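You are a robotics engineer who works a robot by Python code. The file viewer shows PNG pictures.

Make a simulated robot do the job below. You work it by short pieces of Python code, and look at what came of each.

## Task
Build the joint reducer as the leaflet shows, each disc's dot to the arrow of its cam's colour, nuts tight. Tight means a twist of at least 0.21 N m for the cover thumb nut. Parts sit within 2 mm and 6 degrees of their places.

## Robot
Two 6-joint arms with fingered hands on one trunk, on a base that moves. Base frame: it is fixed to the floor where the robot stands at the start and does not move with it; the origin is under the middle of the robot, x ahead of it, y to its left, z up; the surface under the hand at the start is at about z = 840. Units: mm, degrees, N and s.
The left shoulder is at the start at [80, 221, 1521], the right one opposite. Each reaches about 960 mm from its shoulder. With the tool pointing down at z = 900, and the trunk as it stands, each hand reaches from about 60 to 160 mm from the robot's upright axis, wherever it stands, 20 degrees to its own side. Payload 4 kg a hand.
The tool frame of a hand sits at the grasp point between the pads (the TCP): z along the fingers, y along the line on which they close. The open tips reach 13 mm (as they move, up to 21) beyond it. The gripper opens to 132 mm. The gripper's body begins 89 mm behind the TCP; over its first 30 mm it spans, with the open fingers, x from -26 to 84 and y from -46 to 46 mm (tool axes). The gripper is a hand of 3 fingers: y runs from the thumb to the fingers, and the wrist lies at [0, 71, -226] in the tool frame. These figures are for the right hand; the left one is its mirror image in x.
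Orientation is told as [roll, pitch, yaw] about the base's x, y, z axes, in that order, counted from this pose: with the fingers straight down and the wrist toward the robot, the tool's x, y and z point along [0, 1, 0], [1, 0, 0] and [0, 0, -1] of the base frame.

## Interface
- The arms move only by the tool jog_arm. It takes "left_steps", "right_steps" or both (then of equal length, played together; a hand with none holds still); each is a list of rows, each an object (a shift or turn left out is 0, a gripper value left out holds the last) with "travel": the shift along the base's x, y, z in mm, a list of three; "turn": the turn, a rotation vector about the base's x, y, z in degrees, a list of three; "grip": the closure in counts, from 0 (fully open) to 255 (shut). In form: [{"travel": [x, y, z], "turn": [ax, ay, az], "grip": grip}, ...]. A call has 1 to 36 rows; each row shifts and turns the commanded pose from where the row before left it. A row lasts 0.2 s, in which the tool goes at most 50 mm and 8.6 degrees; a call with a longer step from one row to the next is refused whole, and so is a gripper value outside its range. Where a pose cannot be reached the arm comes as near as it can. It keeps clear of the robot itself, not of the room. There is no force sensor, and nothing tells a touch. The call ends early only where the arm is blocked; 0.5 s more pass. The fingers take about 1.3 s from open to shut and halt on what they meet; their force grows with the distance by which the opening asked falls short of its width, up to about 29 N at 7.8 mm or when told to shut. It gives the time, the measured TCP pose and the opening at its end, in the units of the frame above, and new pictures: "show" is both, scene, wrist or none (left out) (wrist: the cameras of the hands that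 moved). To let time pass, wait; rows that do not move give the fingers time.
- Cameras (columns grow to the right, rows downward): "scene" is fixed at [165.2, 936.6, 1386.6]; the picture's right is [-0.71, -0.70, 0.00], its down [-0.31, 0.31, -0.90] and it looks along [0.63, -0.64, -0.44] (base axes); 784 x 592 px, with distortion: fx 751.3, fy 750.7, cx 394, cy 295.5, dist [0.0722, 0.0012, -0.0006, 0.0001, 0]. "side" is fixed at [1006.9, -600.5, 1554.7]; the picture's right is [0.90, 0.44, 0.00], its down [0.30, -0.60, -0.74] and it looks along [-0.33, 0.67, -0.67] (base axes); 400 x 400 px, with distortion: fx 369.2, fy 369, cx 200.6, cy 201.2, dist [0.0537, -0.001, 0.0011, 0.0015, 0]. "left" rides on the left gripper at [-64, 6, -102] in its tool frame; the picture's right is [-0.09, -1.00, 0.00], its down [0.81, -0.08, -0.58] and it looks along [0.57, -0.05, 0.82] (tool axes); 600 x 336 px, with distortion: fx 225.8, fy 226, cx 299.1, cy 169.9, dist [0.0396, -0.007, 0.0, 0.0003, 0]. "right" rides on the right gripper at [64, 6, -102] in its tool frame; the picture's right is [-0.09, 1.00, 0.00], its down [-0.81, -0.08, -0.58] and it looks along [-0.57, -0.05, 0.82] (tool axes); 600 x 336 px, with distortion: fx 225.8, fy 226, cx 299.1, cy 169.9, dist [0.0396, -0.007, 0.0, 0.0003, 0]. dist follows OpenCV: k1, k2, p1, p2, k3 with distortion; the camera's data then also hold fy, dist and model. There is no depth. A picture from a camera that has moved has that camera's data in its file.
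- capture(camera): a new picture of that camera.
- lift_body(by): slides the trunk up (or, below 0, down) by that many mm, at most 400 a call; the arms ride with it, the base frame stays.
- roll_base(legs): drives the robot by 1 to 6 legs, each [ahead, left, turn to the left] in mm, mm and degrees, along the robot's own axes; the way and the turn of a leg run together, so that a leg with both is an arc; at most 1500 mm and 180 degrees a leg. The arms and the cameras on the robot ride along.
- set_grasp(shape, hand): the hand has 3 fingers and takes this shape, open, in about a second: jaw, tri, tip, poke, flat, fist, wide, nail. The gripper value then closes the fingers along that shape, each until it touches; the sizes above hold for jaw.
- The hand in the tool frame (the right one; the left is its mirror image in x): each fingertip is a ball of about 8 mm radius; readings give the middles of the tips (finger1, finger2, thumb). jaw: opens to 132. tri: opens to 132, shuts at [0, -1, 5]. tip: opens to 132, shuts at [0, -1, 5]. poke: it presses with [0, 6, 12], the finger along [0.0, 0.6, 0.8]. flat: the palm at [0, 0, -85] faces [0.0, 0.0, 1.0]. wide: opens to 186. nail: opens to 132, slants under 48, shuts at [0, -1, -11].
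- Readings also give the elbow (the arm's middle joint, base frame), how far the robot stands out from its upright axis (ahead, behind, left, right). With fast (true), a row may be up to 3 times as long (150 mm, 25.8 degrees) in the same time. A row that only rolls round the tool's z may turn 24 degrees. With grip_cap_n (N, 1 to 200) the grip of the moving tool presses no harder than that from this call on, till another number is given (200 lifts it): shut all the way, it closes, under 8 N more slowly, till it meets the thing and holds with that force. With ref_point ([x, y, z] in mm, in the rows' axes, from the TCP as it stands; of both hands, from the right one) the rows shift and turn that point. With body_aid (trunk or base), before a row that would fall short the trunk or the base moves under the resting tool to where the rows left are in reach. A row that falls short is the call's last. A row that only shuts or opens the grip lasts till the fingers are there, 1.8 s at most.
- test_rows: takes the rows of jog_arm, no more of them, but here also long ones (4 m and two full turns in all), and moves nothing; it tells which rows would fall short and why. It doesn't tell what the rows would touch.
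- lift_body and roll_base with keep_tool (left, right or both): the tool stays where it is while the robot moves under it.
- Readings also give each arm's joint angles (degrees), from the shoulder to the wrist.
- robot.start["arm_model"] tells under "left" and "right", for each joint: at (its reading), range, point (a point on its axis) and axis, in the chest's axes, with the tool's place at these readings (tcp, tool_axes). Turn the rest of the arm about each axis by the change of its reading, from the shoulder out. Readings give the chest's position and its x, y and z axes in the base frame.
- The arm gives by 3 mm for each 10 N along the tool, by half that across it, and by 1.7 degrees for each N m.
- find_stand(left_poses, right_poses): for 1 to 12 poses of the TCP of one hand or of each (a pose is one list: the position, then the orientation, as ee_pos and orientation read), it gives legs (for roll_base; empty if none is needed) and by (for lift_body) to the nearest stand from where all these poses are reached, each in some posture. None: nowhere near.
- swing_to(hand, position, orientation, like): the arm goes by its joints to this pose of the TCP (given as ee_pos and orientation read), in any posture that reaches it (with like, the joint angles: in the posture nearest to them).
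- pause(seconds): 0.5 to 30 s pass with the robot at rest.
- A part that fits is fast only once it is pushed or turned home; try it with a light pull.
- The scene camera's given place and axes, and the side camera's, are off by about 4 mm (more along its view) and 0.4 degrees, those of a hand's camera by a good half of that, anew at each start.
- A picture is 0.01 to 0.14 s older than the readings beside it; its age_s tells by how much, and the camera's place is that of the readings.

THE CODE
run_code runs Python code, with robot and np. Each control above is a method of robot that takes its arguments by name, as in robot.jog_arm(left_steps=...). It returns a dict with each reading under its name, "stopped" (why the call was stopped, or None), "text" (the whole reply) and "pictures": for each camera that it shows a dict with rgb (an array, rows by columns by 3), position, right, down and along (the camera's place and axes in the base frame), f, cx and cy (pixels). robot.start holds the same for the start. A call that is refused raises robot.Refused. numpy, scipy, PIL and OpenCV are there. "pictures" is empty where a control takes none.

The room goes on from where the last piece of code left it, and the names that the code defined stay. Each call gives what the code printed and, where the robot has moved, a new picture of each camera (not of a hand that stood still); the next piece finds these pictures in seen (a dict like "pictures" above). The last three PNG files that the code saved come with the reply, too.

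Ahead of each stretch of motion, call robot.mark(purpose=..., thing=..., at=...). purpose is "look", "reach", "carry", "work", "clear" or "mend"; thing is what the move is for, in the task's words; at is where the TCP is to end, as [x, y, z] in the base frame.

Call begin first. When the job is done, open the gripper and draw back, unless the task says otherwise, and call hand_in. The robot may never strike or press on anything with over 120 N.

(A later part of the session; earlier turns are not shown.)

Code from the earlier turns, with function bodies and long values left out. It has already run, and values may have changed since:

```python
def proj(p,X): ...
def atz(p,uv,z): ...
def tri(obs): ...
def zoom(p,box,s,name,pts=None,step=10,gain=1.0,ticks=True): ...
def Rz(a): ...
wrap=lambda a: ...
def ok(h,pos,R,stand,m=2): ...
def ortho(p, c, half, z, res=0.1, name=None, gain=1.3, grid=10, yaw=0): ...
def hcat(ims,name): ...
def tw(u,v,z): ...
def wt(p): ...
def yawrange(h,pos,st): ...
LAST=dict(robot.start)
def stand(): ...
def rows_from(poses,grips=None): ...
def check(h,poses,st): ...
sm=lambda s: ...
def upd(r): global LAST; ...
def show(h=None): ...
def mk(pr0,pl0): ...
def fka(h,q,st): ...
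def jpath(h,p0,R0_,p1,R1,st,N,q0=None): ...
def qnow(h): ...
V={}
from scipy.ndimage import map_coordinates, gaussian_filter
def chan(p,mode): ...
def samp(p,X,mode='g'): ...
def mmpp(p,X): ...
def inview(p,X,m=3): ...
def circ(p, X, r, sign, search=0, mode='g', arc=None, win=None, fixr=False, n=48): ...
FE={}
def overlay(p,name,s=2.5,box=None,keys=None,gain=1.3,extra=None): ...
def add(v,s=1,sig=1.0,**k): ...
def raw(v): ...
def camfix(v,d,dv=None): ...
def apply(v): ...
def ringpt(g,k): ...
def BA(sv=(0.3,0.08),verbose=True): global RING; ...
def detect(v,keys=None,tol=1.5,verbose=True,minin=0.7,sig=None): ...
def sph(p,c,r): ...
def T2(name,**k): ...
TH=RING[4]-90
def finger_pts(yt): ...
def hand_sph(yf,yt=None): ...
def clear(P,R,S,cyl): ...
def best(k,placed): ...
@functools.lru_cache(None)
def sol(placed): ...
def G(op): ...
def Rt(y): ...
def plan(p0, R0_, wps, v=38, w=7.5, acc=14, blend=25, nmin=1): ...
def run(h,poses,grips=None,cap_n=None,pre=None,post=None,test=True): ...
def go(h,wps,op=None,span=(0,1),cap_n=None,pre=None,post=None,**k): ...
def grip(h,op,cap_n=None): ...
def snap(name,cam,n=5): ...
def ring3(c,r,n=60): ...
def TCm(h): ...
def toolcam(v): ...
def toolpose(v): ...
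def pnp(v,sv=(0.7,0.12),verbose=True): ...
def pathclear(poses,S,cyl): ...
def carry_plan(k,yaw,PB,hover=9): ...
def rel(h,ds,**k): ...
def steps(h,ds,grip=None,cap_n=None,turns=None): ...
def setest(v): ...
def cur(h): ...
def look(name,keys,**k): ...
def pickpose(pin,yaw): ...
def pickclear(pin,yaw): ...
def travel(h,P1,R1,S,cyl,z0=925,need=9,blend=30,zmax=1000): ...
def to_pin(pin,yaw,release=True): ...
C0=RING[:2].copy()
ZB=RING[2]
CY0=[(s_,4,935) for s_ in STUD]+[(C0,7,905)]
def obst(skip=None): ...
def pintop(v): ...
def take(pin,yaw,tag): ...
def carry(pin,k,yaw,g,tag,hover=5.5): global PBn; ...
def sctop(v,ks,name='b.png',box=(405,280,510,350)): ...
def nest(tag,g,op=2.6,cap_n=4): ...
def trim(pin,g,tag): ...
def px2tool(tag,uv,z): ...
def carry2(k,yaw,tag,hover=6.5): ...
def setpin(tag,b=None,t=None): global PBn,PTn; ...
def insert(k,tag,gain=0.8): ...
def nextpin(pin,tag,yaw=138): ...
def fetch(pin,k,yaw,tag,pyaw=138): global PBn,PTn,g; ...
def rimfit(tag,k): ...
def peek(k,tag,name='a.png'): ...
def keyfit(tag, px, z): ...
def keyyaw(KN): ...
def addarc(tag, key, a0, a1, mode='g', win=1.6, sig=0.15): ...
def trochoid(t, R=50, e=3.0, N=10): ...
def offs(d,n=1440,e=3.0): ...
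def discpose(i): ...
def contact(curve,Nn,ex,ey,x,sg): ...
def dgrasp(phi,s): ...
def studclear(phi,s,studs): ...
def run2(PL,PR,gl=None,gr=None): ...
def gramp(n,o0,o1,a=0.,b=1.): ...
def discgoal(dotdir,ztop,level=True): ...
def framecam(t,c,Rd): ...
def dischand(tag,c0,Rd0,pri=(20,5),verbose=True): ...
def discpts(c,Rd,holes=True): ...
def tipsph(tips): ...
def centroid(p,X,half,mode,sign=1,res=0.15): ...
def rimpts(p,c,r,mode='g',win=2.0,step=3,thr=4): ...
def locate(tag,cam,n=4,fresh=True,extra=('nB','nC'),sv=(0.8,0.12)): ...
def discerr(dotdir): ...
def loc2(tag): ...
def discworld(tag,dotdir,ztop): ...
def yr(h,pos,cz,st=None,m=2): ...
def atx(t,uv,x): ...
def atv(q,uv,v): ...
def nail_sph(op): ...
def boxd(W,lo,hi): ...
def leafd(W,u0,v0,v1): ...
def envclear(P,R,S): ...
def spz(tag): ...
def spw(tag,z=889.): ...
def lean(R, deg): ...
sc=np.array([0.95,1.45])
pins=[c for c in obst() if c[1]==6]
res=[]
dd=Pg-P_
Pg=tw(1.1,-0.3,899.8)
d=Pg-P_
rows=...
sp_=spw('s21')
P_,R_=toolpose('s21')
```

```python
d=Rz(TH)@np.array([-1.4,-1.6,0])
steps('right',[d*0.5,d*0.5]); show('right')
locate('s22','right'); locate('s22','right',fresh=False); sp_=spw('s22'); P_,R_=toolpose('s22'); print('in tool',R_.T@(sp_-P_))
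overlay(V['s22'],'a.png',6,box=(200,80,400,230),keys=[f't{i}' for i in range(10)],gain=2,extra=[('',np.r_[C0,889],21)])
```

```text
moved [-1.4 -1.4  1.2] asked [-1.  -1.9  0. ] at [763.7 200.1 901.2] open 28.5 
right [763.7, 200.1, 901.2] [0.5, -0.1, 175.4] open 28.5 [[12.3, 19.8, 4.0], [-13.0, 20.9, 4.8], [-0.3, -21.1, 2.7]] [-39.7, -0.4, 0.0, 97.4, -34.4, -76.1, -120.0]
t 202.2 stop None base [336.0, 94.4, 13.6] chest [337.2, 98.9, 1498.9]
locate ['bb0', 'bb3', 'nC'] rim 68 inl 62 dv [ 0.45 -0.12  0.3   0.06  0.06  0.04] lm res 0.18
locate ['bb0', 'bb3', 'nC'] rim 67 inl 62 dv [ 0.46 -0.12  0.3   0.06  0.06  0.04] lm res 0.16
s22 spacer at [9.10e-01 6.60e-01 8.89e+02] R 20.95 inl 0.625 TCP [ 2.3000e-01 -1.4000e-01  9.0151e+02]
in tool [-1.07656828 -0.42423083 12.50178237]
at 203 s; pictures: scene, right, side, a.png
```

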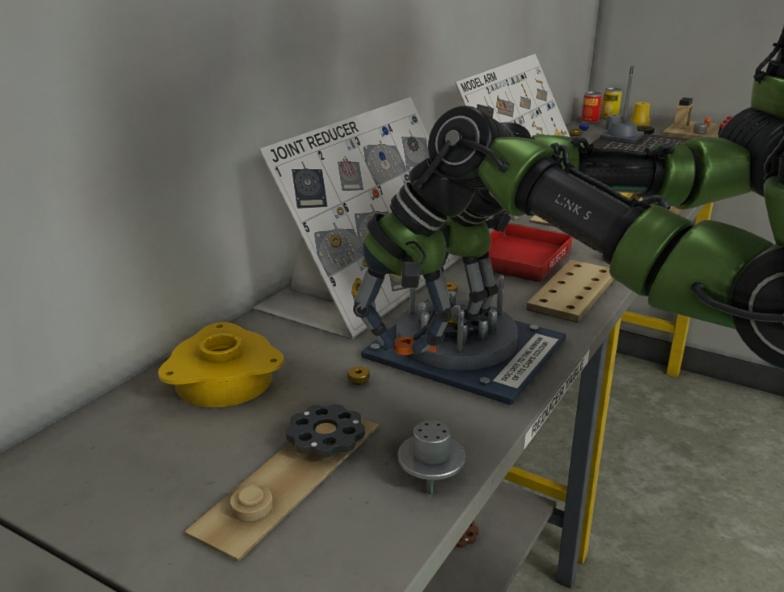

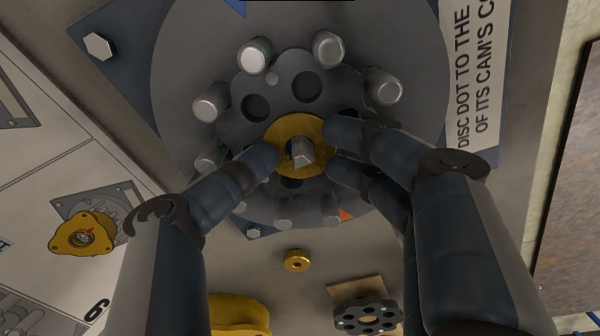

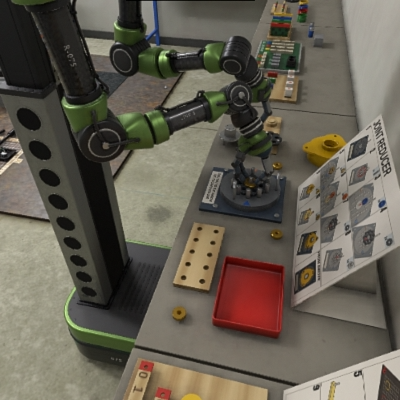

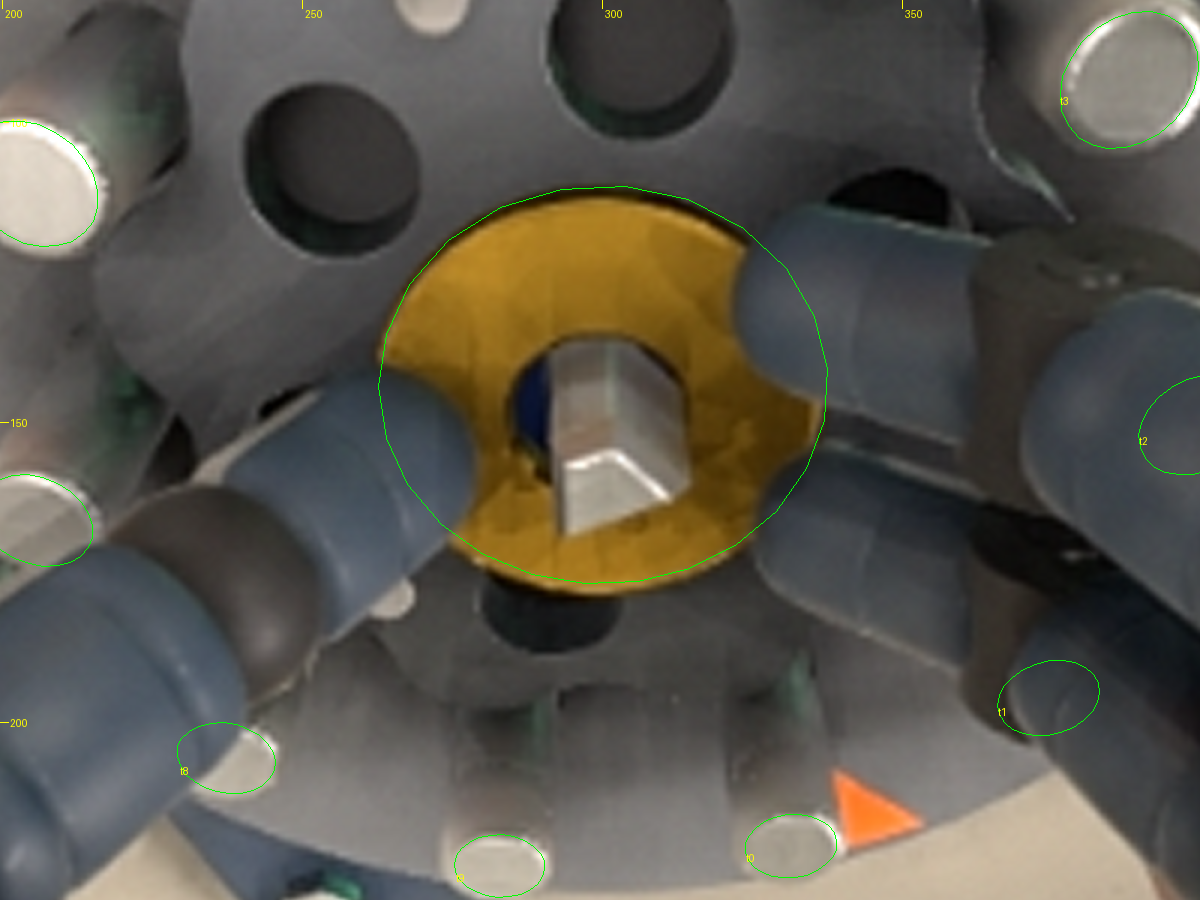

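```python
d=Rz(TH)@np.array([-0.8,-0.7,0])
upd(robot.jog_arm(right_steps=[{'travel':list(map(float,d))},{'travel':[0,0,0]}]))
robot.mark(purpose='clear',thing='brass spacer',at=[763.,199.,920.])
upd(robot.jog_arm(right_steps=[{'travel':[0,0,2.5],'grip':int(G(36))},{'travel':[0,0,7]},{'travel':[0,0,9]}])); show('right')
locate('s23','right'); locate('s23','right',fresh=False); sp_=spw('s23')
overlay(V['s23'],'a.png',6,box=(200,60,400,210),keys=[f't{i}' for i in range(10)],gain=2,extra=[('',np.r_[C0,889],21)])
snap('o7','left',10); t=toolcam('o7')
for z in (3.5,4.4,5.3):
    X=atz(t,[[295.5,151]],z)[0]; print(z,circ(t,X,13.75,1,search=2,mode='o',win=1.5))
zoom(V['o7'],(275,135,315,172),24,'b.png',gain=1.8,step=5)
NA=FE['nA'][0]; print(wt(NA),yr('right',[*NA[:2],930],1499),yr('right',[*NA[:2],858],1499),yr('right',[*NA[:2],858],1580))
```

```text
right [761.9, 197.5, 918.7] [0.5, -0.2, 175.4] open 36.1 [[11.6, 26.6, 4.9], [-12.2, 25.5, 5.2], [0.4, -27.0, 4.3]] [-39.7, -0.6, 0.0, 100.4, -33.9, -78.4, -121.7]
t 204.2 stop None base [336.0, 94.4, 13.6] chest [337.5, 98.9, 1498.8]
locate ['bb0', 'bb3', 'nC'] rim 76 inl 66 dv [-0.27 -0.01 -0.3   0.1   0.06  0.  ] lm res 0.27
locate ['bb0', 'bb3', 'nC'] rim 76 inl 66 dv [-0.27 -0.01 -0.29  0.1   0.06  0.  ] lm res 0.26
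s23 spacer at [4.60e-01 5.00e-02 8.89e+02] R 20.92 inl 1.0 TCP [ -0.99  -1.57 917.86]
3.5 (array([-0.11115647,  1.31501049,  3.5       ]), 13.3276193637103, 0.0830941948308689, np.float64(0.4583333333333333), 35.853816986083984)
4.4 (array([0.4320797 , 1.28485986, 4.4       ]), 13.434359681295234, 0.08578738809931737, np.float64(0.4583333333333333), 35.472755432128906)
5.3 (array([0.93733839, 1.23551946, 5.3       ]), 13.570598504666199, 0.10525982410837356, np.float64(0.4791666666666667), 36.08753204345703)
[ -92.64987986 -427.92826469  853.86363279] [(-180, -120), (45, 135), (150, 175)] [(-180, -100), (25, 135), (150, 175)] [(-180, -55), (-15, 135), (150, 175)]
at 204 s; pictures: scene, right, side, a.png, b.png
```

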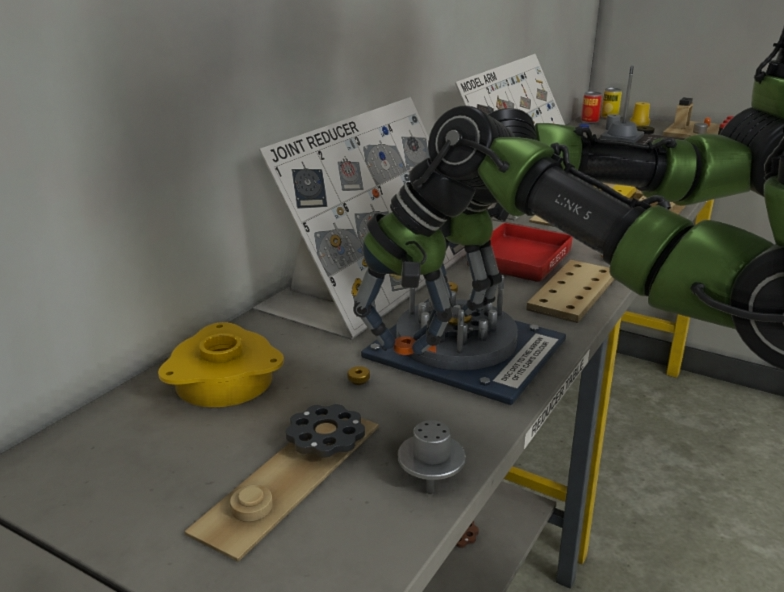

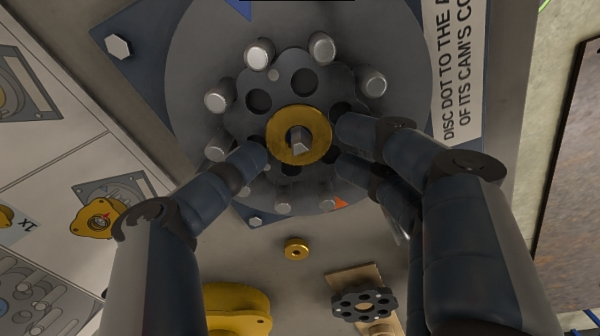

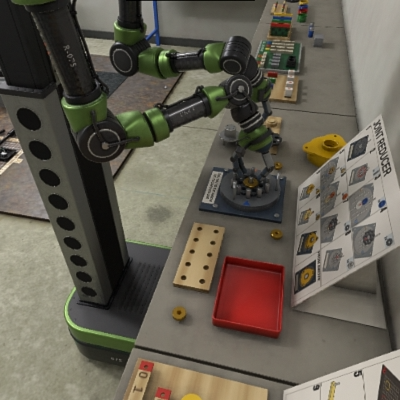

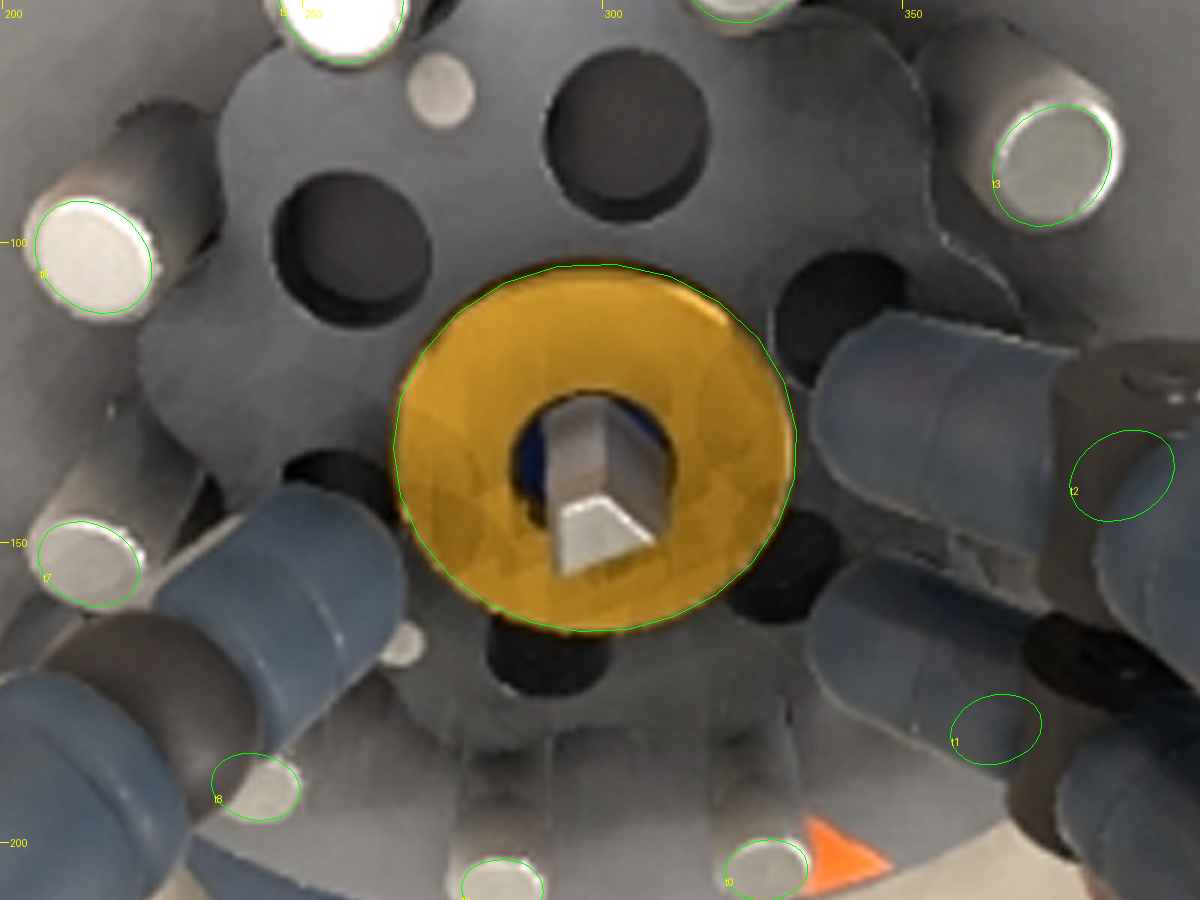

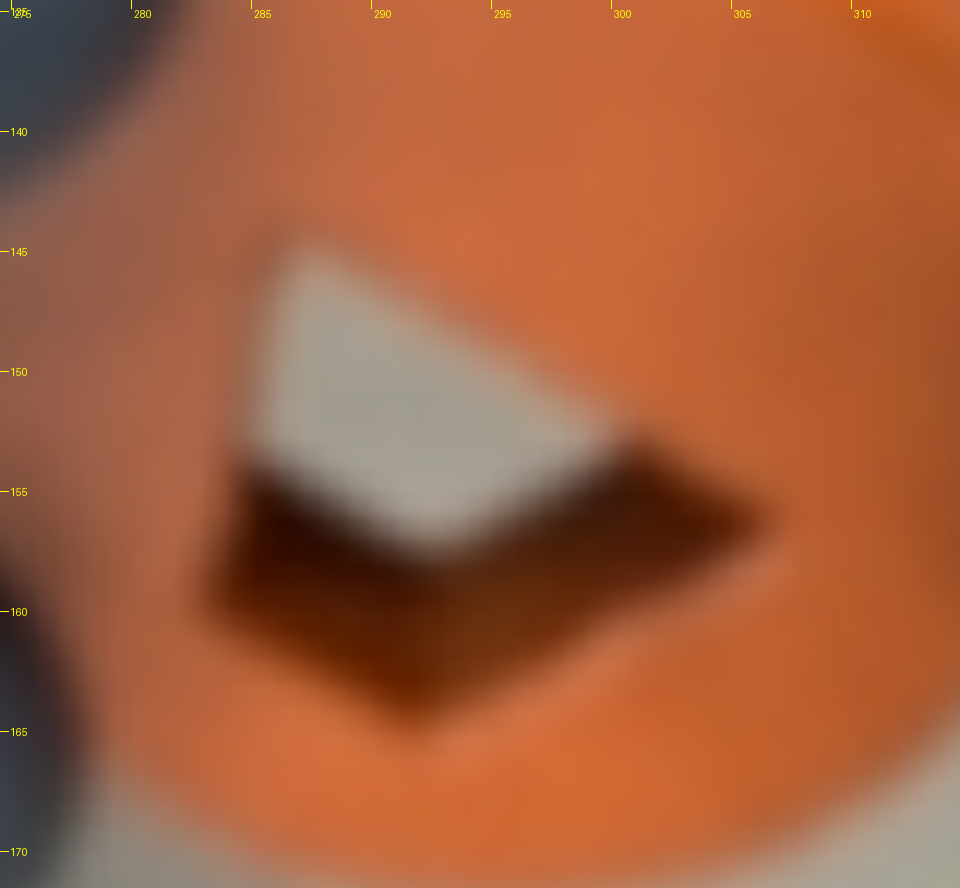

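```python
KC,KN=keyfit('o7',[(282.6,160.0),(291.8,165.5),(307.5,156.3),(286.2,143.3)],4.6)
t=toolcam('o7'); print('top corner',atz(t,[[291.8,165.5]],4.6),'bottom',atz(t,[[292.5,158.1]],14.6))
t4=toolcam('o4'); print(circ(t4,atz(t4,[[295.5,151]],4.6)[0],13.75,1,search=2,mode='o',win=1.5)); t3=toolcam('o3'); print(circ(t3,atz(t3,[[296.5,151]],4.6)[0],13.75,1,search=2,mode='o',win=1.5))
ky=wrap(keyyaw(KN)); print('place yaw',ky)
Pr,Rr=cur('right'); Pl,Rl=cur('left')
RLp=Rt(ky); g=np.r_[C0,0]-RLp@KC; g[2]=928
Rp=Rt(125); Pp=np.r_[NA[:2],930]
PR=plan(Pr,Rr,[(np.r_[Pr[:2],968],Rr),(tw(-40,-170,968),Rt(150)),(Pp,Rp)],blend=30,v=42)
PL=plan(Pl,Rl,[(np.r_[g[:2],962],RLp),(g,RLp)],blend=25,v=32,acc=11)
print(len(PR),len(PL),check('right',PR,stand()),check('left',PL,stand()))
print(pathclear(PR,hand_sph(26),obst()).round(0).min(),pathclear(PL,np.vstack([hand_sph(18.5),[[0,1,9,15]]]),obst()).round(0))
dl=6; PLd=[PL[0]]*dl+PL
wr=lambda P:P[0]+P[1]@np.array([0,71,-226.])
print([round(np.linalg.norm(wr(PLd[min(i,len(PLd)-1)])-wr(PR[min(i,len(PR)-1)]))) for i in range(max(len(PLd),len(PR)))])
```

```text
hole widths 6.34 14.2 depth 10.13 axis pt [2.83 2.59 4.6 ] wide dir in tool -150.0
top corner [[9.47290126 2.58593856 4.6       ]] bottom [[10.76821145  2.3420142  14.6       ]]
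(array([0.50846518, 1.06817618, 4.6       ]), 13.774049028130497, 0.14264300026223667, np.float64(0.6458333333333334), 55.990535736083984)
(array([0.6774302 , 0.72539975, 4.6       ]), 13.789811060654518, 0.11589017317527171, np.float64(0.8958333333333334), 83.77838134765625)
place yaw -150.04570185567894
15 11 ............... ...........
12.0 [97. 95. 93. 92. 88. 84. 80. 76. 70. 64. 58. 52. 46. 39. 34. 28. 23. 19.
 16. 15. 15. 13. 12. 13. 15. 19. 24. 29. 33. 29. 25. 23. 19. 14. 10.  6.
  4.  3.  1. -1.]
[147, 144, 143, 170, 207, 245, 283, 313, 333, 344, 353, 363, 369, 363, 349, 346, 346]
at 204 s; pictures: none, as the robot has not moved
```

```python
KC=np.array([2.95,2.6,4.6]); g=np.r_[C0,0]-RLp@KC; g[2]=926
PL=plan(Pl,Rl,[(np.r_[g[:2],963],RLp),(g,RLp)],blend=25,v=32,acc=11); PLd=[PL[0]]*4+PL
robot.mark(purpose='carry',thing='orange cam',at=[float(g[0]),float(g[1]),904.])
rl=rows_from(PLd); rr=rows_from(PR); n=max(len(rl),len(rr)); rl+=[{'travel':[0,0,0]}]*(n-len(rl)); rr+=[{'travel':[0,0,0]}]*(n-len(rr))
t_=robot.test_rows(left_steps=rl,right_steps=rr)['text']; assert t_.startswith('every row'),t_
upd(robot.jog_arm(left_steps=rl,right_steps=rr,grip_cap_n=7)); show()
loc2('o8')
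def camerr(tag):
    P_,R_=toolpose(tag); a=P_+R_@KC; w=R_@KN; e=a[:2]-C0
    print('axis off',e.round(2),'top z',a[2].round(1),'yaw off',wrap(np.degrees(np.arctan2(w[1],w[0]))-TH-90).round(2),'tilt',np.degrees(R_[:2,2]).round(2)); return e
camerr('o8')
KEY=np.array([[-6,3.4],[6,3.4],[2.9,-4.7],[-2.9,-4.7]])
def keyov(tag,name,box=(230,90,370,200),s=8,gain=1.8):
    p=V[tag]; pts=[tw(*(KEY[i]+(KEY[(i+1)%4]-KEY[i])*t),904) for i in range(4) for t in np.linspace(0,1,8)]
    return zoom(p,box,s,name,pts=proj(p,np.array(pts)),gain=gain)
keyov('o8','b.png')
overlay(V['o8'],'a.png',2.5,keys=[f't{i}' for i in range(10)],extra=[('',np.r_[C0,889],21),('rim',np.r_[C0,ZB],85.85)])
```

```text
left [762.7, 204.0, 925.6] [0.1, 0.0, -137.0] open 19.1 [[-11.9, 16.7, 5.1], [12.0, 17.4, 5.4], [0.2, -18.5, 4.3]] [-40.3, 1.3, 0.0, 99.5, -37.0, -85.6, -112.5]
right [771.6, -237.5, 932.9] [0.0, -0.3, 138.4] open 36.5 [[11.6, 26.6, 4.9], [-12.2, 25.5, 5.2], [0.4, -27.0, 4.3]] [33.8, -17.1, 0.0, 118.3, -15.0, -64.2, -156.7]
t 208.4 stop None base [336.0, 94.4, 13.6] chest [337.0, 97.0, 1498.0]
locate ['bb0', 'bb2', 'nB'] rim 66 inl 58 dv [ 0.07  0.37  0.31  0.04 -0.02  0.1 ] lm res 0.15
locate ['bb0', 'bb2', 'nB'] rim 65 inl 58 dv [ 0.06  0.37  0.31  0.04 -0.02  0.11] lm res 0.15
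axis off [-0.79 -0.06] top z 921.4 yaw off -0.31 tilt [-0.15 -0.05]
at 208 s; pictures: scene, right, left, side, b.png, a.png
```

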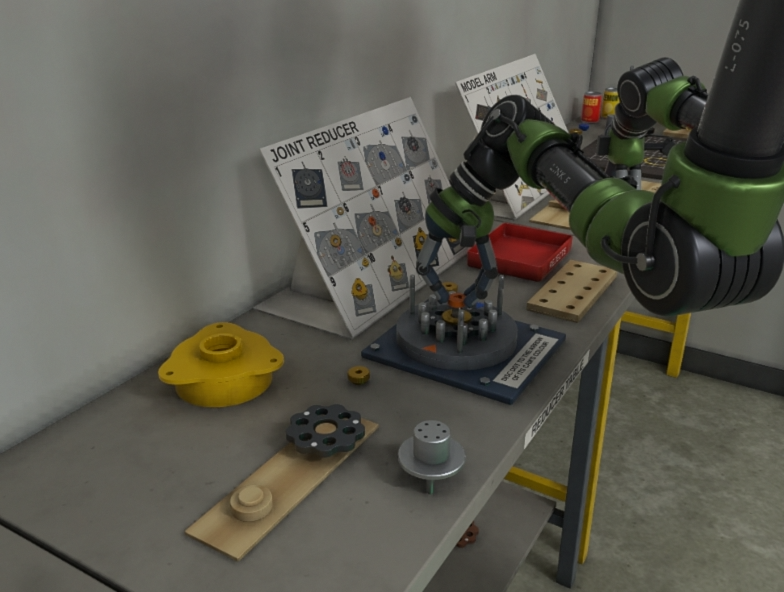

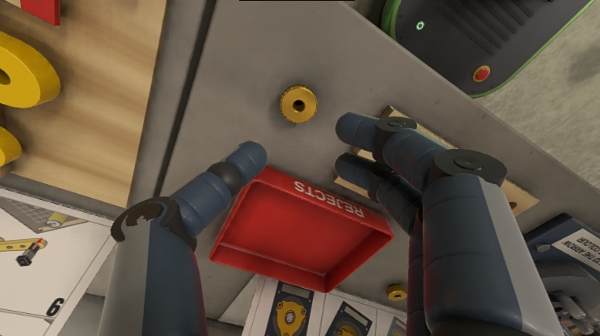

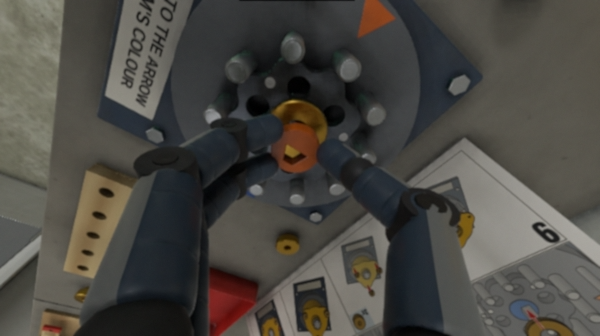

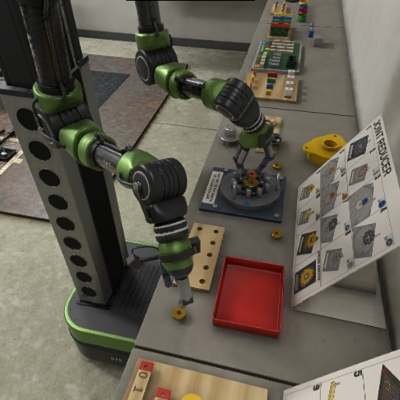

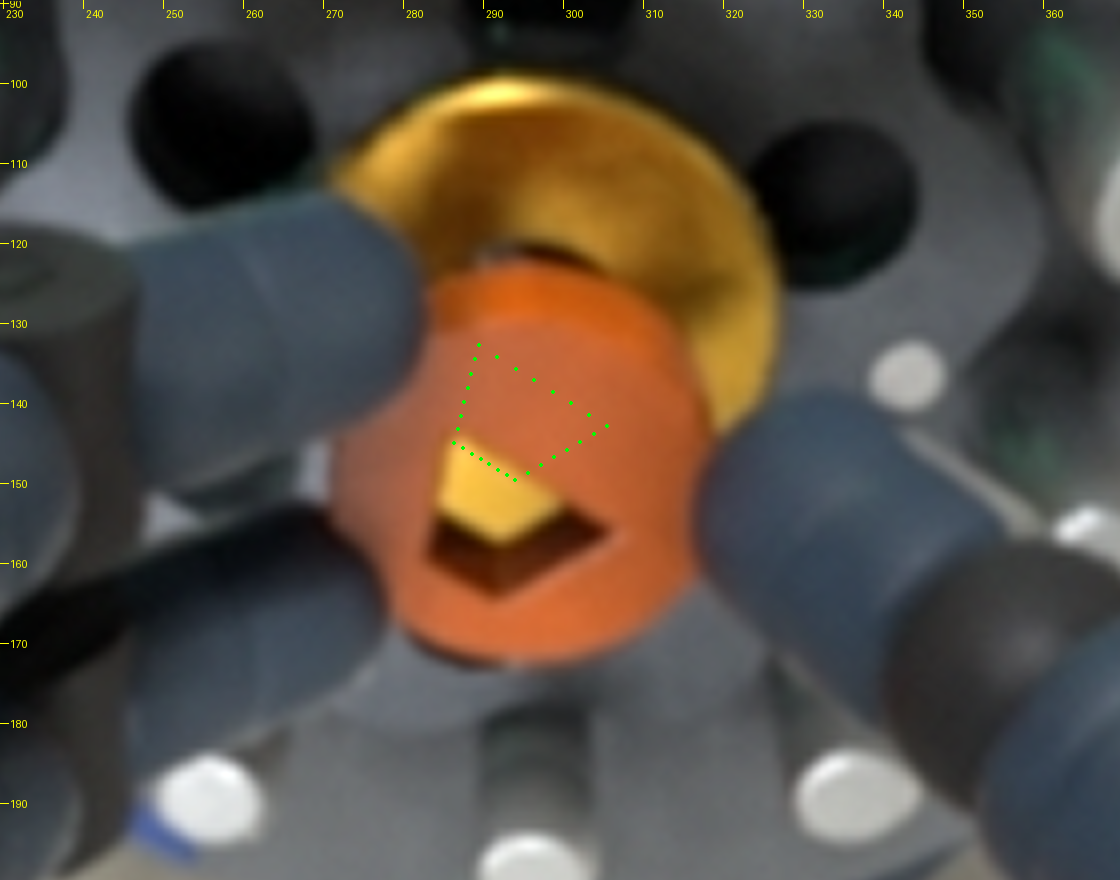

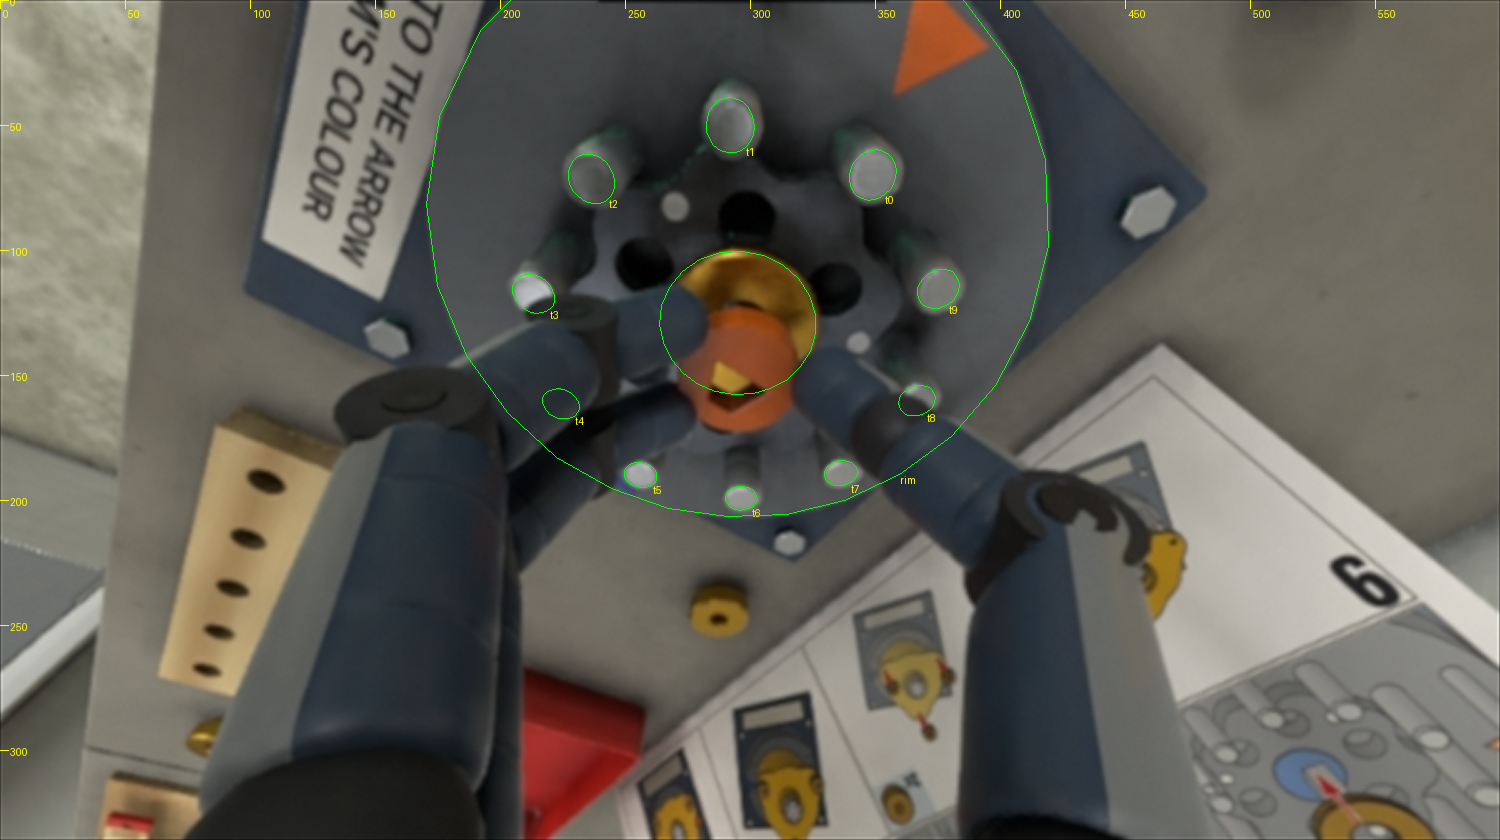

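```python
KC=np.array([2.95,2.9,4.6]); e=camerr('o8'); d=np.r_[-e*0.75,0]
steps('left',[d+[0,0,-2.8],[0,0,-2.0]]); loc2('o9'); camerr('o9'); keyov('o9','b.png')
```

```text
axis off [-1.01 -0.26] top z 921.4 yaw off -0.31 tilt [-0.15 -0.05]
moved [-0.1  0.3 -4.8] asked [ 0.8  0.2 -4.8] at [762.1 204.3 921.2] open 19.1 
locate ['bb0', 'bb2', 'bb3', 'nB'] rim 64 inl 55 dv [-0.67 -0.12 -0.13  0.03  0.01  0.05] lm res 0.19
locate ['bb0', 'bb2', 'bb3', 'nB'] rim 65 inl 55 dv [-0.67 -0.11 -0.13  0.03  0.    0.05] lm res 0.18
axis off [-0.97 -0.02] top z 917.5 yaw off -0.3 tilt [-0.17 -0.03]
at 209 s; pictures: scene, left, side, b.png
```

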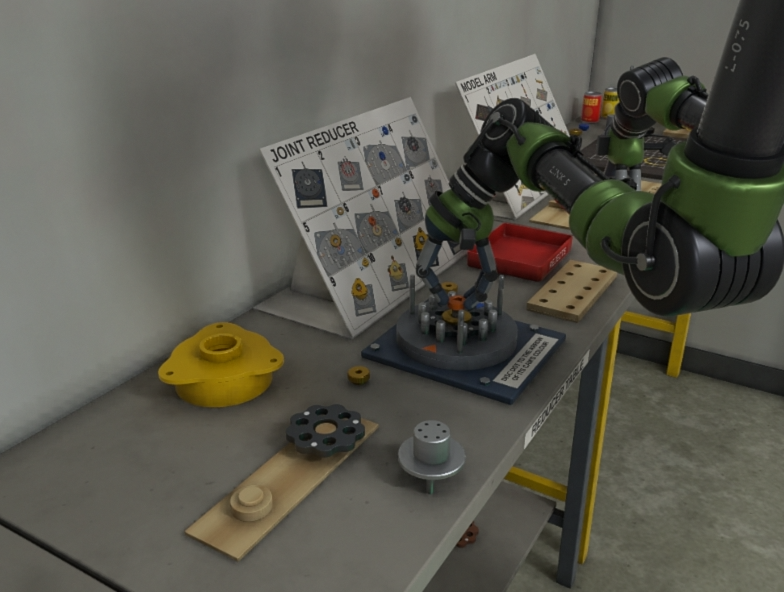

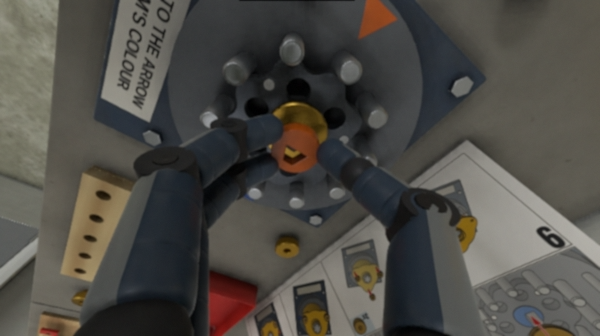

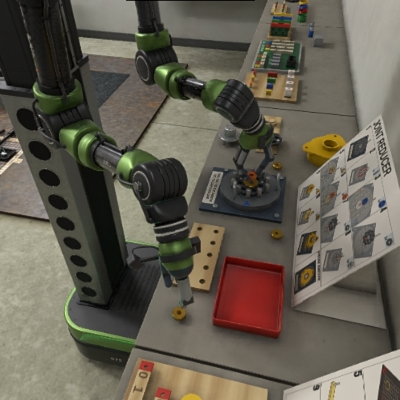

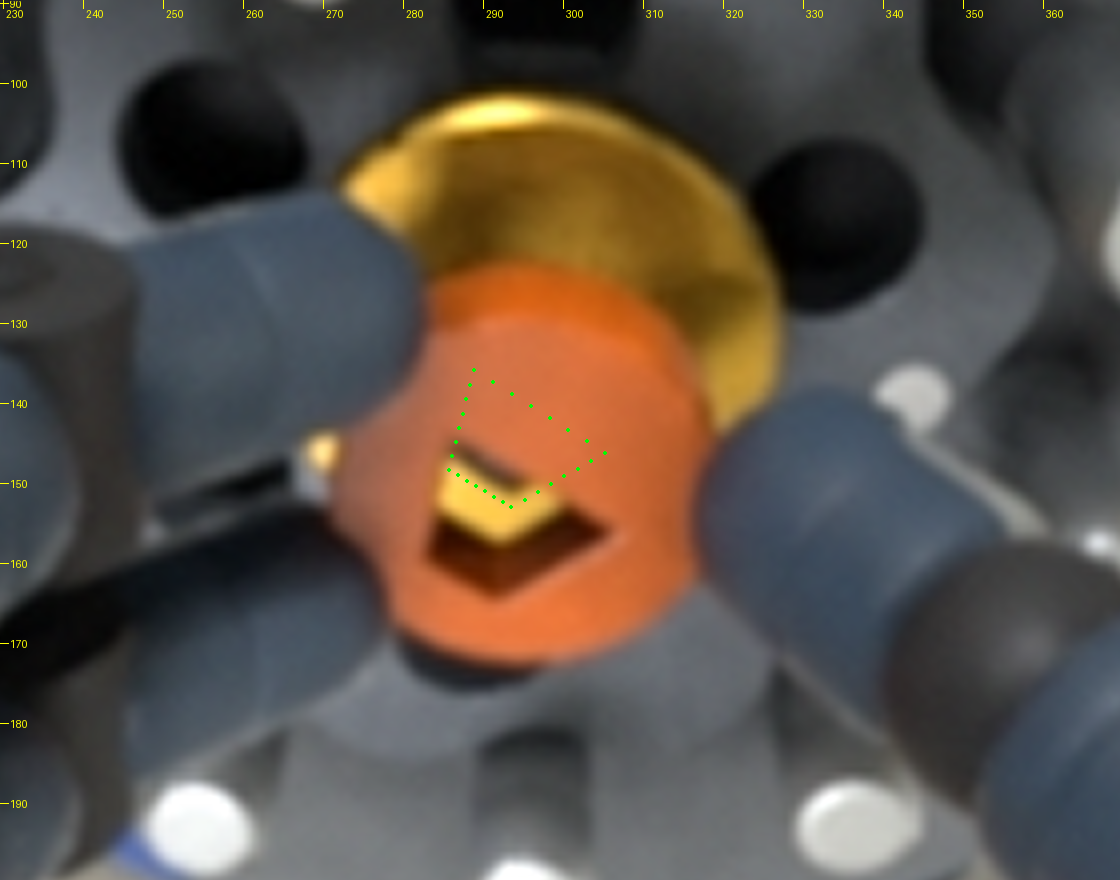

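```python
steps('left',[[0.9,0,-1.0],[0,0,-2.5],[0,0,-3.0]]); loc2('o10'); camerr('o10'); keyov('o10','b.png'); print(LAST['left_fingertips'])
```

```text
moved [ 1.7 -1.3 -7.2] asked [ 0.9  0.  -6.5] at [764.  202.9 914.9] open 19.2 
locate ['bb0', 'bb2', 'bb3', 'nB'] rim 64 inl 57 dv [-1.14 -0.02  0.23 -0.    0.01  0.08] lm res 0.17
locate ['bb0', 'bb2', 'bb3', 'nB'] rim 64 inl 55 dv [-1.12 -0.02  0.23 -0.    0.02  0.08] lm res 0.17
axis off [ 0.6  -0.07] top z 910.5 yaw off -0.32 tilt [-0.15 -0.05]
[[-11.9, 16.7, 5.1], [12.0, 19.1, 5.6], [-0.4, -18.3, 3.6]]
at 210 s; pictures: scene, left, side, b.png
```

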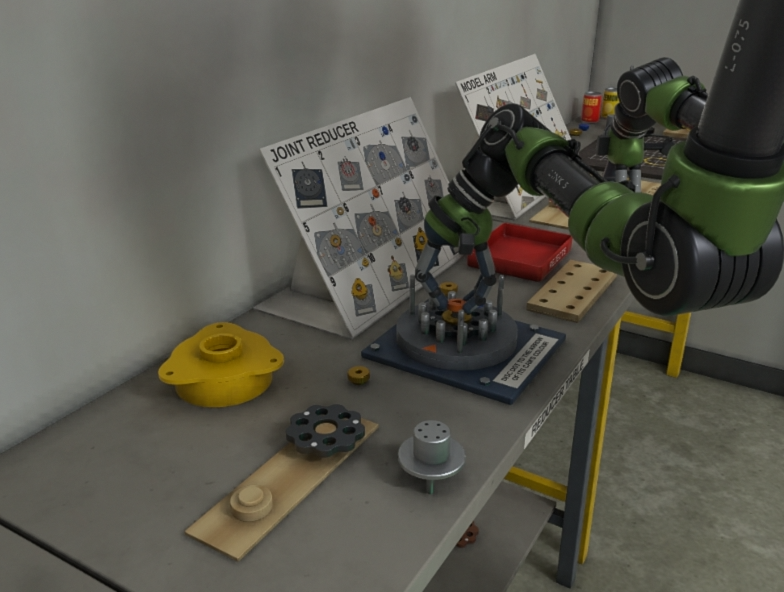

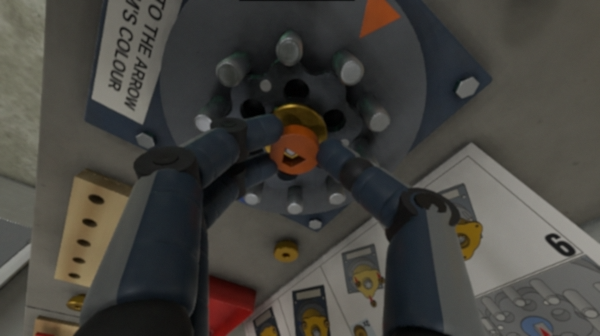

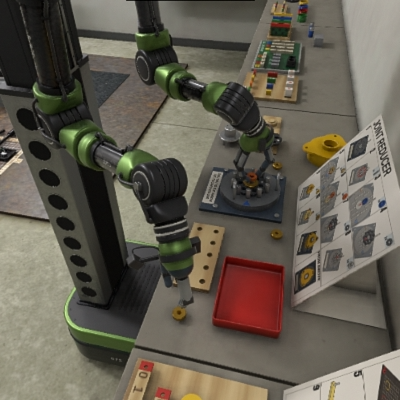

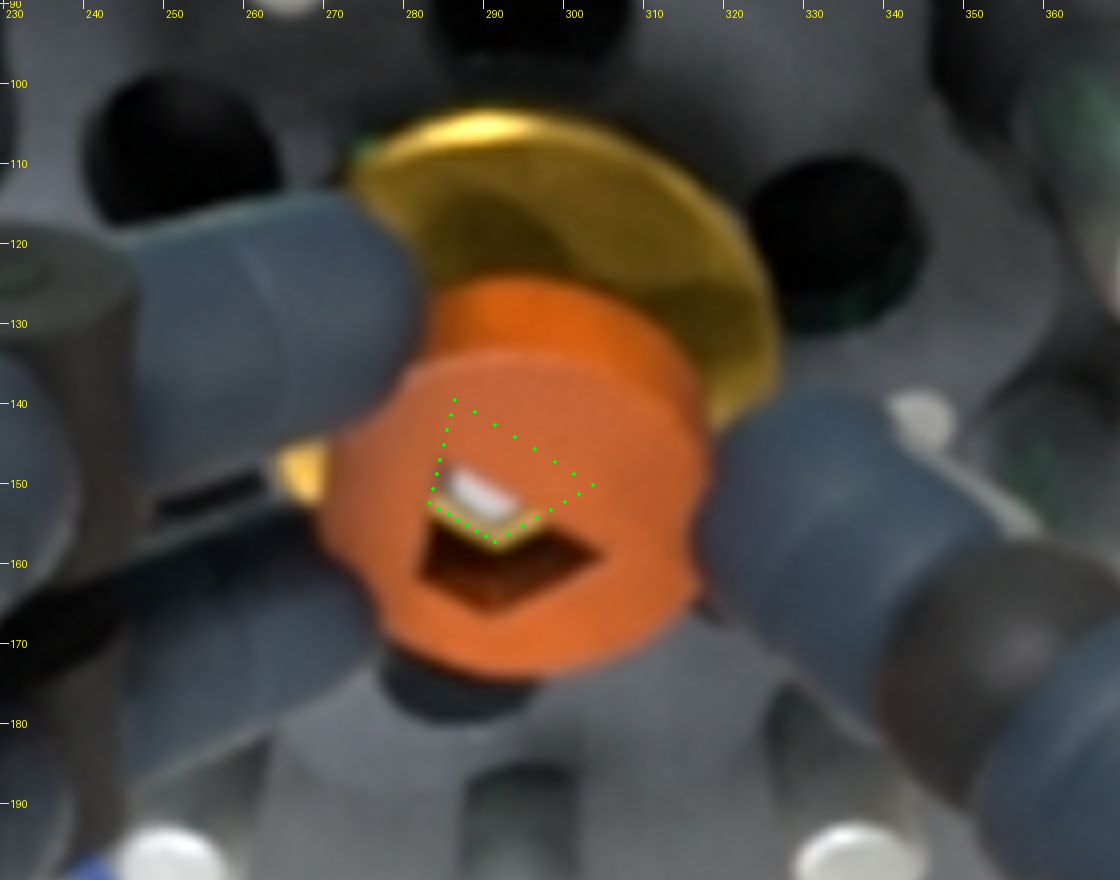

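```python
snap('o10b','left',12); locate('o10b','left',fresh=False); locate('o10b','left',fresh=False)
a=zoom(V['o10b'],(275,138,310,170),22,None,gain=1.6,step=5); b=zoom(V['s23'],(285,135,320,165),22,None,gain=1.4,step=5); hcat([a,b],'a.png')
for nm,l,r in(('narrow -u',(285.8,150.9),(300.4,142.6)),('narrow +u',(292.6,154.8),(293.8,144.7))):
    X,e=tri([(V['o10b'],l),(V['s23'],r)]); print(nm,wt(X).round(2),e)
for z in(902,903,904,905): print(z,[wt(x)[:2].round(2) for x in atz(V['s23'],[(293.8,144.7),(300.4,142.6),(308.7,149.8),(293.3,155.7)],z)])
for k in ('c2','c3','c4','c5','c6','c7','c8','s15','s16','s20','s23'): print(k,wt(V[k]['position']).round(0))
```

```text
locate ['bb0', 'bb2', 'bb3', 'nB'] rim 66 inl 59 dv [-1.15 -0.01  0.22 -0.    0.01  0.08] lm res 0.17
locate ['bb0', 'bb2', 'bb3', 'nB'] rim 66 inl 58 dv [-1.15 -0.01  0.22 -0.    0.01  0.08] lm res 0.17
narrow -u [ -2.17  -3.09 903.78] [array([0., 0.]), array([ 0., -0.])]
narrow +u [  2.25  -3.13 903.48] [array([-0.5, -0.3]), array([-0.5,  0.3])]
902 [array([ 2.22, -2.5 ]), array([-1.8 , -2.22]), array([-4.41,  4.06]), array([5.49, 4.11])]
903 [array([ 1.99, -2.98]), array([-1.99, -2.71]), array([-4.57,  3.51]), array([5.24, 3.57])]
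904 [array([ 1.77, -3.46]), array([-2.18, -3.2 ]), array([-4.74,  2.97]), array([4.98, 3.03])]
905 [array([ 1.54, -3.95]), array([-2.37, -3.68]), array([-4.91,  2.43]), array([4.73, 2.49])]
c2 [  74. -261.  967.]
c3 [  74. -262.  954.]
c4 [  74. -262.  953.]
c5 [   2.  -64. 1024.]
c6 [   2.  -64. 1010.]
c7 [  2. -64. 989.]
c8 [   3.  -64. 1034.]
s15 [-24. -56. 995.]
s16 [-25. -55. 993.]
s20 [ -19.  -57. 1007.]
s23 [ -24.  -58. 1018.]
at 210 s; pictures: a.png
```

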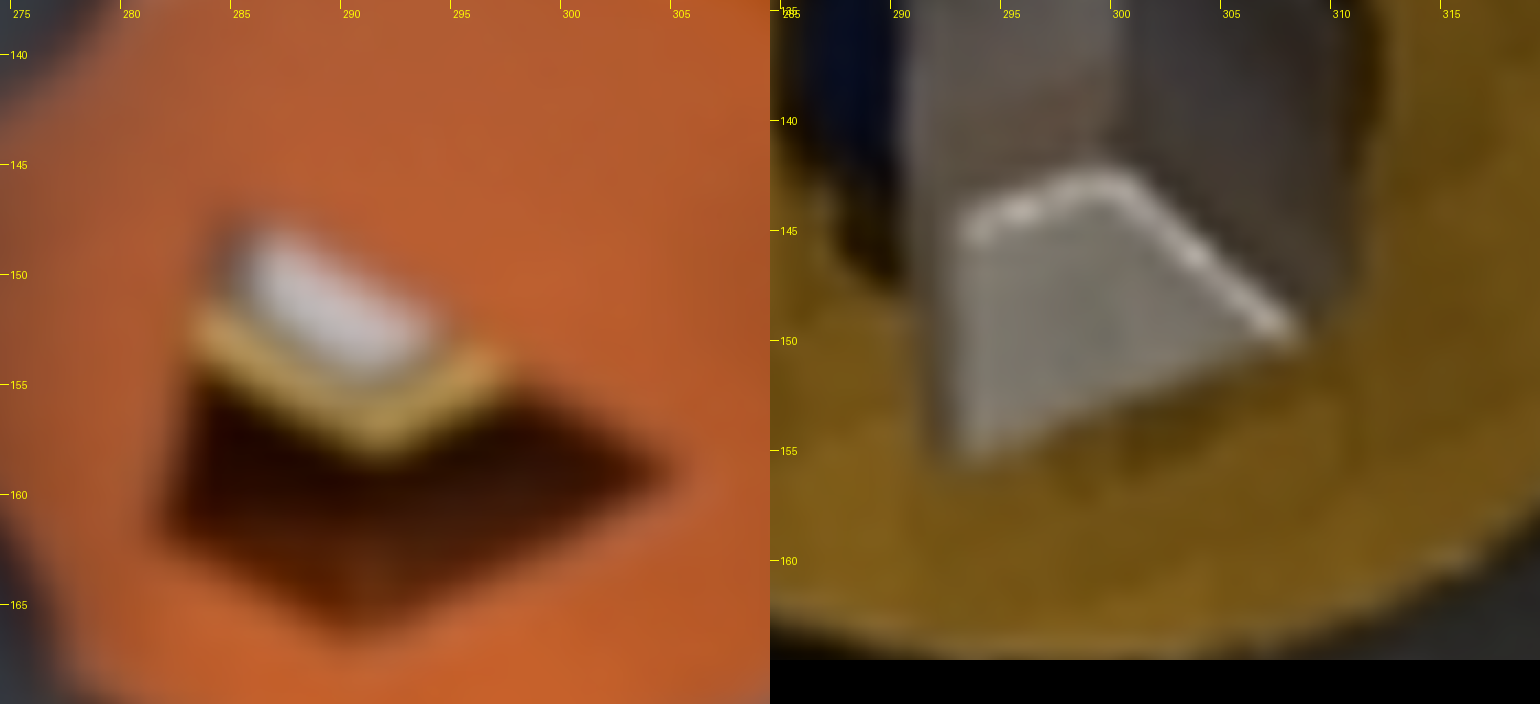

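```python
p=V['o10b']
for z in (901,902,903,904): print('bottom narrow corner',z,wt(atz(p,[(291.7,158.4)],z)[0]).round(2))
for z in (911,912,913,914): print('top',z,[wt(x)[:2].round(2) for x in atz(p,[(281.3,161.8),(290.6,167.0),(305.5,159.0),(284.5,146.0)],z)])
# rigid fit of cam from silhouettes
def edgepts(p,c,mode,angs,r0,r1,sign=1):
    out=[]
    for a in np.radians(angs):
        rs=np.linspace(r0,r1,80); uv=np.array(c)+rs[:,None]*[np.cos(a),np.sin(a)]
        I=map_coordinates(chan(p,mode),[uv[:,1],uv[:,0]],order=3); g=-sign*np.gradient(gaussian_filter(I,2)); w=np.clip(g-0.6*g.max(),0,None); out.append(np.array(c)+(w@rs/w.sum())*np.array([np.cos(a),np.sin(a)]))
    return np.array(out)
for tag in('o9','o10b'):
    q=V[tag]; f=q['f32']; col=294
    print(tag,np.c_[np.arange(120,140),f[120:140,col].round(0)].astype(int).tolist())
    print(np.c_[np.arange(169,178),f[169:178,col+2].round(0)].astype(int).tolist())
a=zoom(V['o9'],(262,115,326,180),12,None,gain=1.7,step=5); b=zoom(V['o10b'],(262,115,326,180),12,None,gain=1.7,step=5); hcat([a,b],'a.png')
snap('sc27','scene',10); zoom(V['sc27'],(430,280,485,335),16,'b.png',gain=2)
```

```text
bottom narrow corner 901 [  4.41  -6.89 901.  ]
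bottom narrow corner 902 [  4.08  -6.35 902.  ]
bottom narrow corner 903 [  3.76  -5.8  903.  ]
bottom narrow corner 904 [  3.43  -5.26 904.  ]
top 911 [array([-2.4 , -6.73]), array([ 3.87, -6.65]), array([7.65, 2.67]), array([-6.45,  2.83])]
top 912 [array([-2.69, -6.14]), array([ 3.52, -6.06]), array([7.26, 3.17]), array([-6.71,  3.33])]
top 913 [array([-2.99, -5.55]), array([ 3.16, -5.47]), array([6.87, 3.68]), array([-6.97,  3.83])]
top 914 [array([-3.28, -4.96]), array([ 2.81, -4.88]), array([6.48, 4.18]), array([-7.22,  4.34])]
o9 [[120, 69, 49, 13], [121, 72, 47, 12], [122, 82, 46, 11], [123, 98, 51, 14], [124, 110, 54, 15], [125, 115, 54, 13], [126, 117, 53, 12], [127, 120, 54, 12], [128, 123, 57, 16], [129, 126, 62, 26], [130, 125, 64, 34], [131, 121, 64, 37], [132, 119, 64, 38], [133, 119, 64, 39], [134, 119, 64, 39], [135, 119, 64, 39], [136, 118, 64, 38], [137, 119, 64, 39], [138, 118, 64, 39], [139, 119, 64, 39]]
[[169, 132, 66, 34], [170, 130, 68, 37], [171, 119, 65, 40], [172, 88, 50, 34], [173, 54, 34, 27], [174, 43, 37, 37], [175, 48, 49, 52], [176, 51, 54, 57], [177, 50, 53, 56]]
o10b [[120, 32, 23, 3], [121, 33, 23, 3], [122, 36, 24, 3], [123, 44, 24, 0], [124, 68, 34, 5], [125, 98, 49, 13], [126, 114, 53, 12], [127, 119, 53, 10], [128, 120, 53, 8], [129, 119, 52, 8], [130, 119, 52, 8], [131, 117, 51, 9], [132, 117, 52, 13], [133, 119, 57, 22], [134, 120, 62, 32], [135, 116, 60, 33], [136, 112, 58, 32], [137, 112, 58, 32], [138, 112, 58, 33], [139, 111, 58, 33]]
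[[169, 125, 61, 27], [170, 125, 61, 27], [171, 124, 61, 28], [172, 121, 62, 32], [173, 108, 59, 36], [174, 75, 44, 31], [175, 43, 29, 25], [176, 35, 32, 33], [177, 39, 41, 43]]
at 210 s; pictures: a.png, b.png
```

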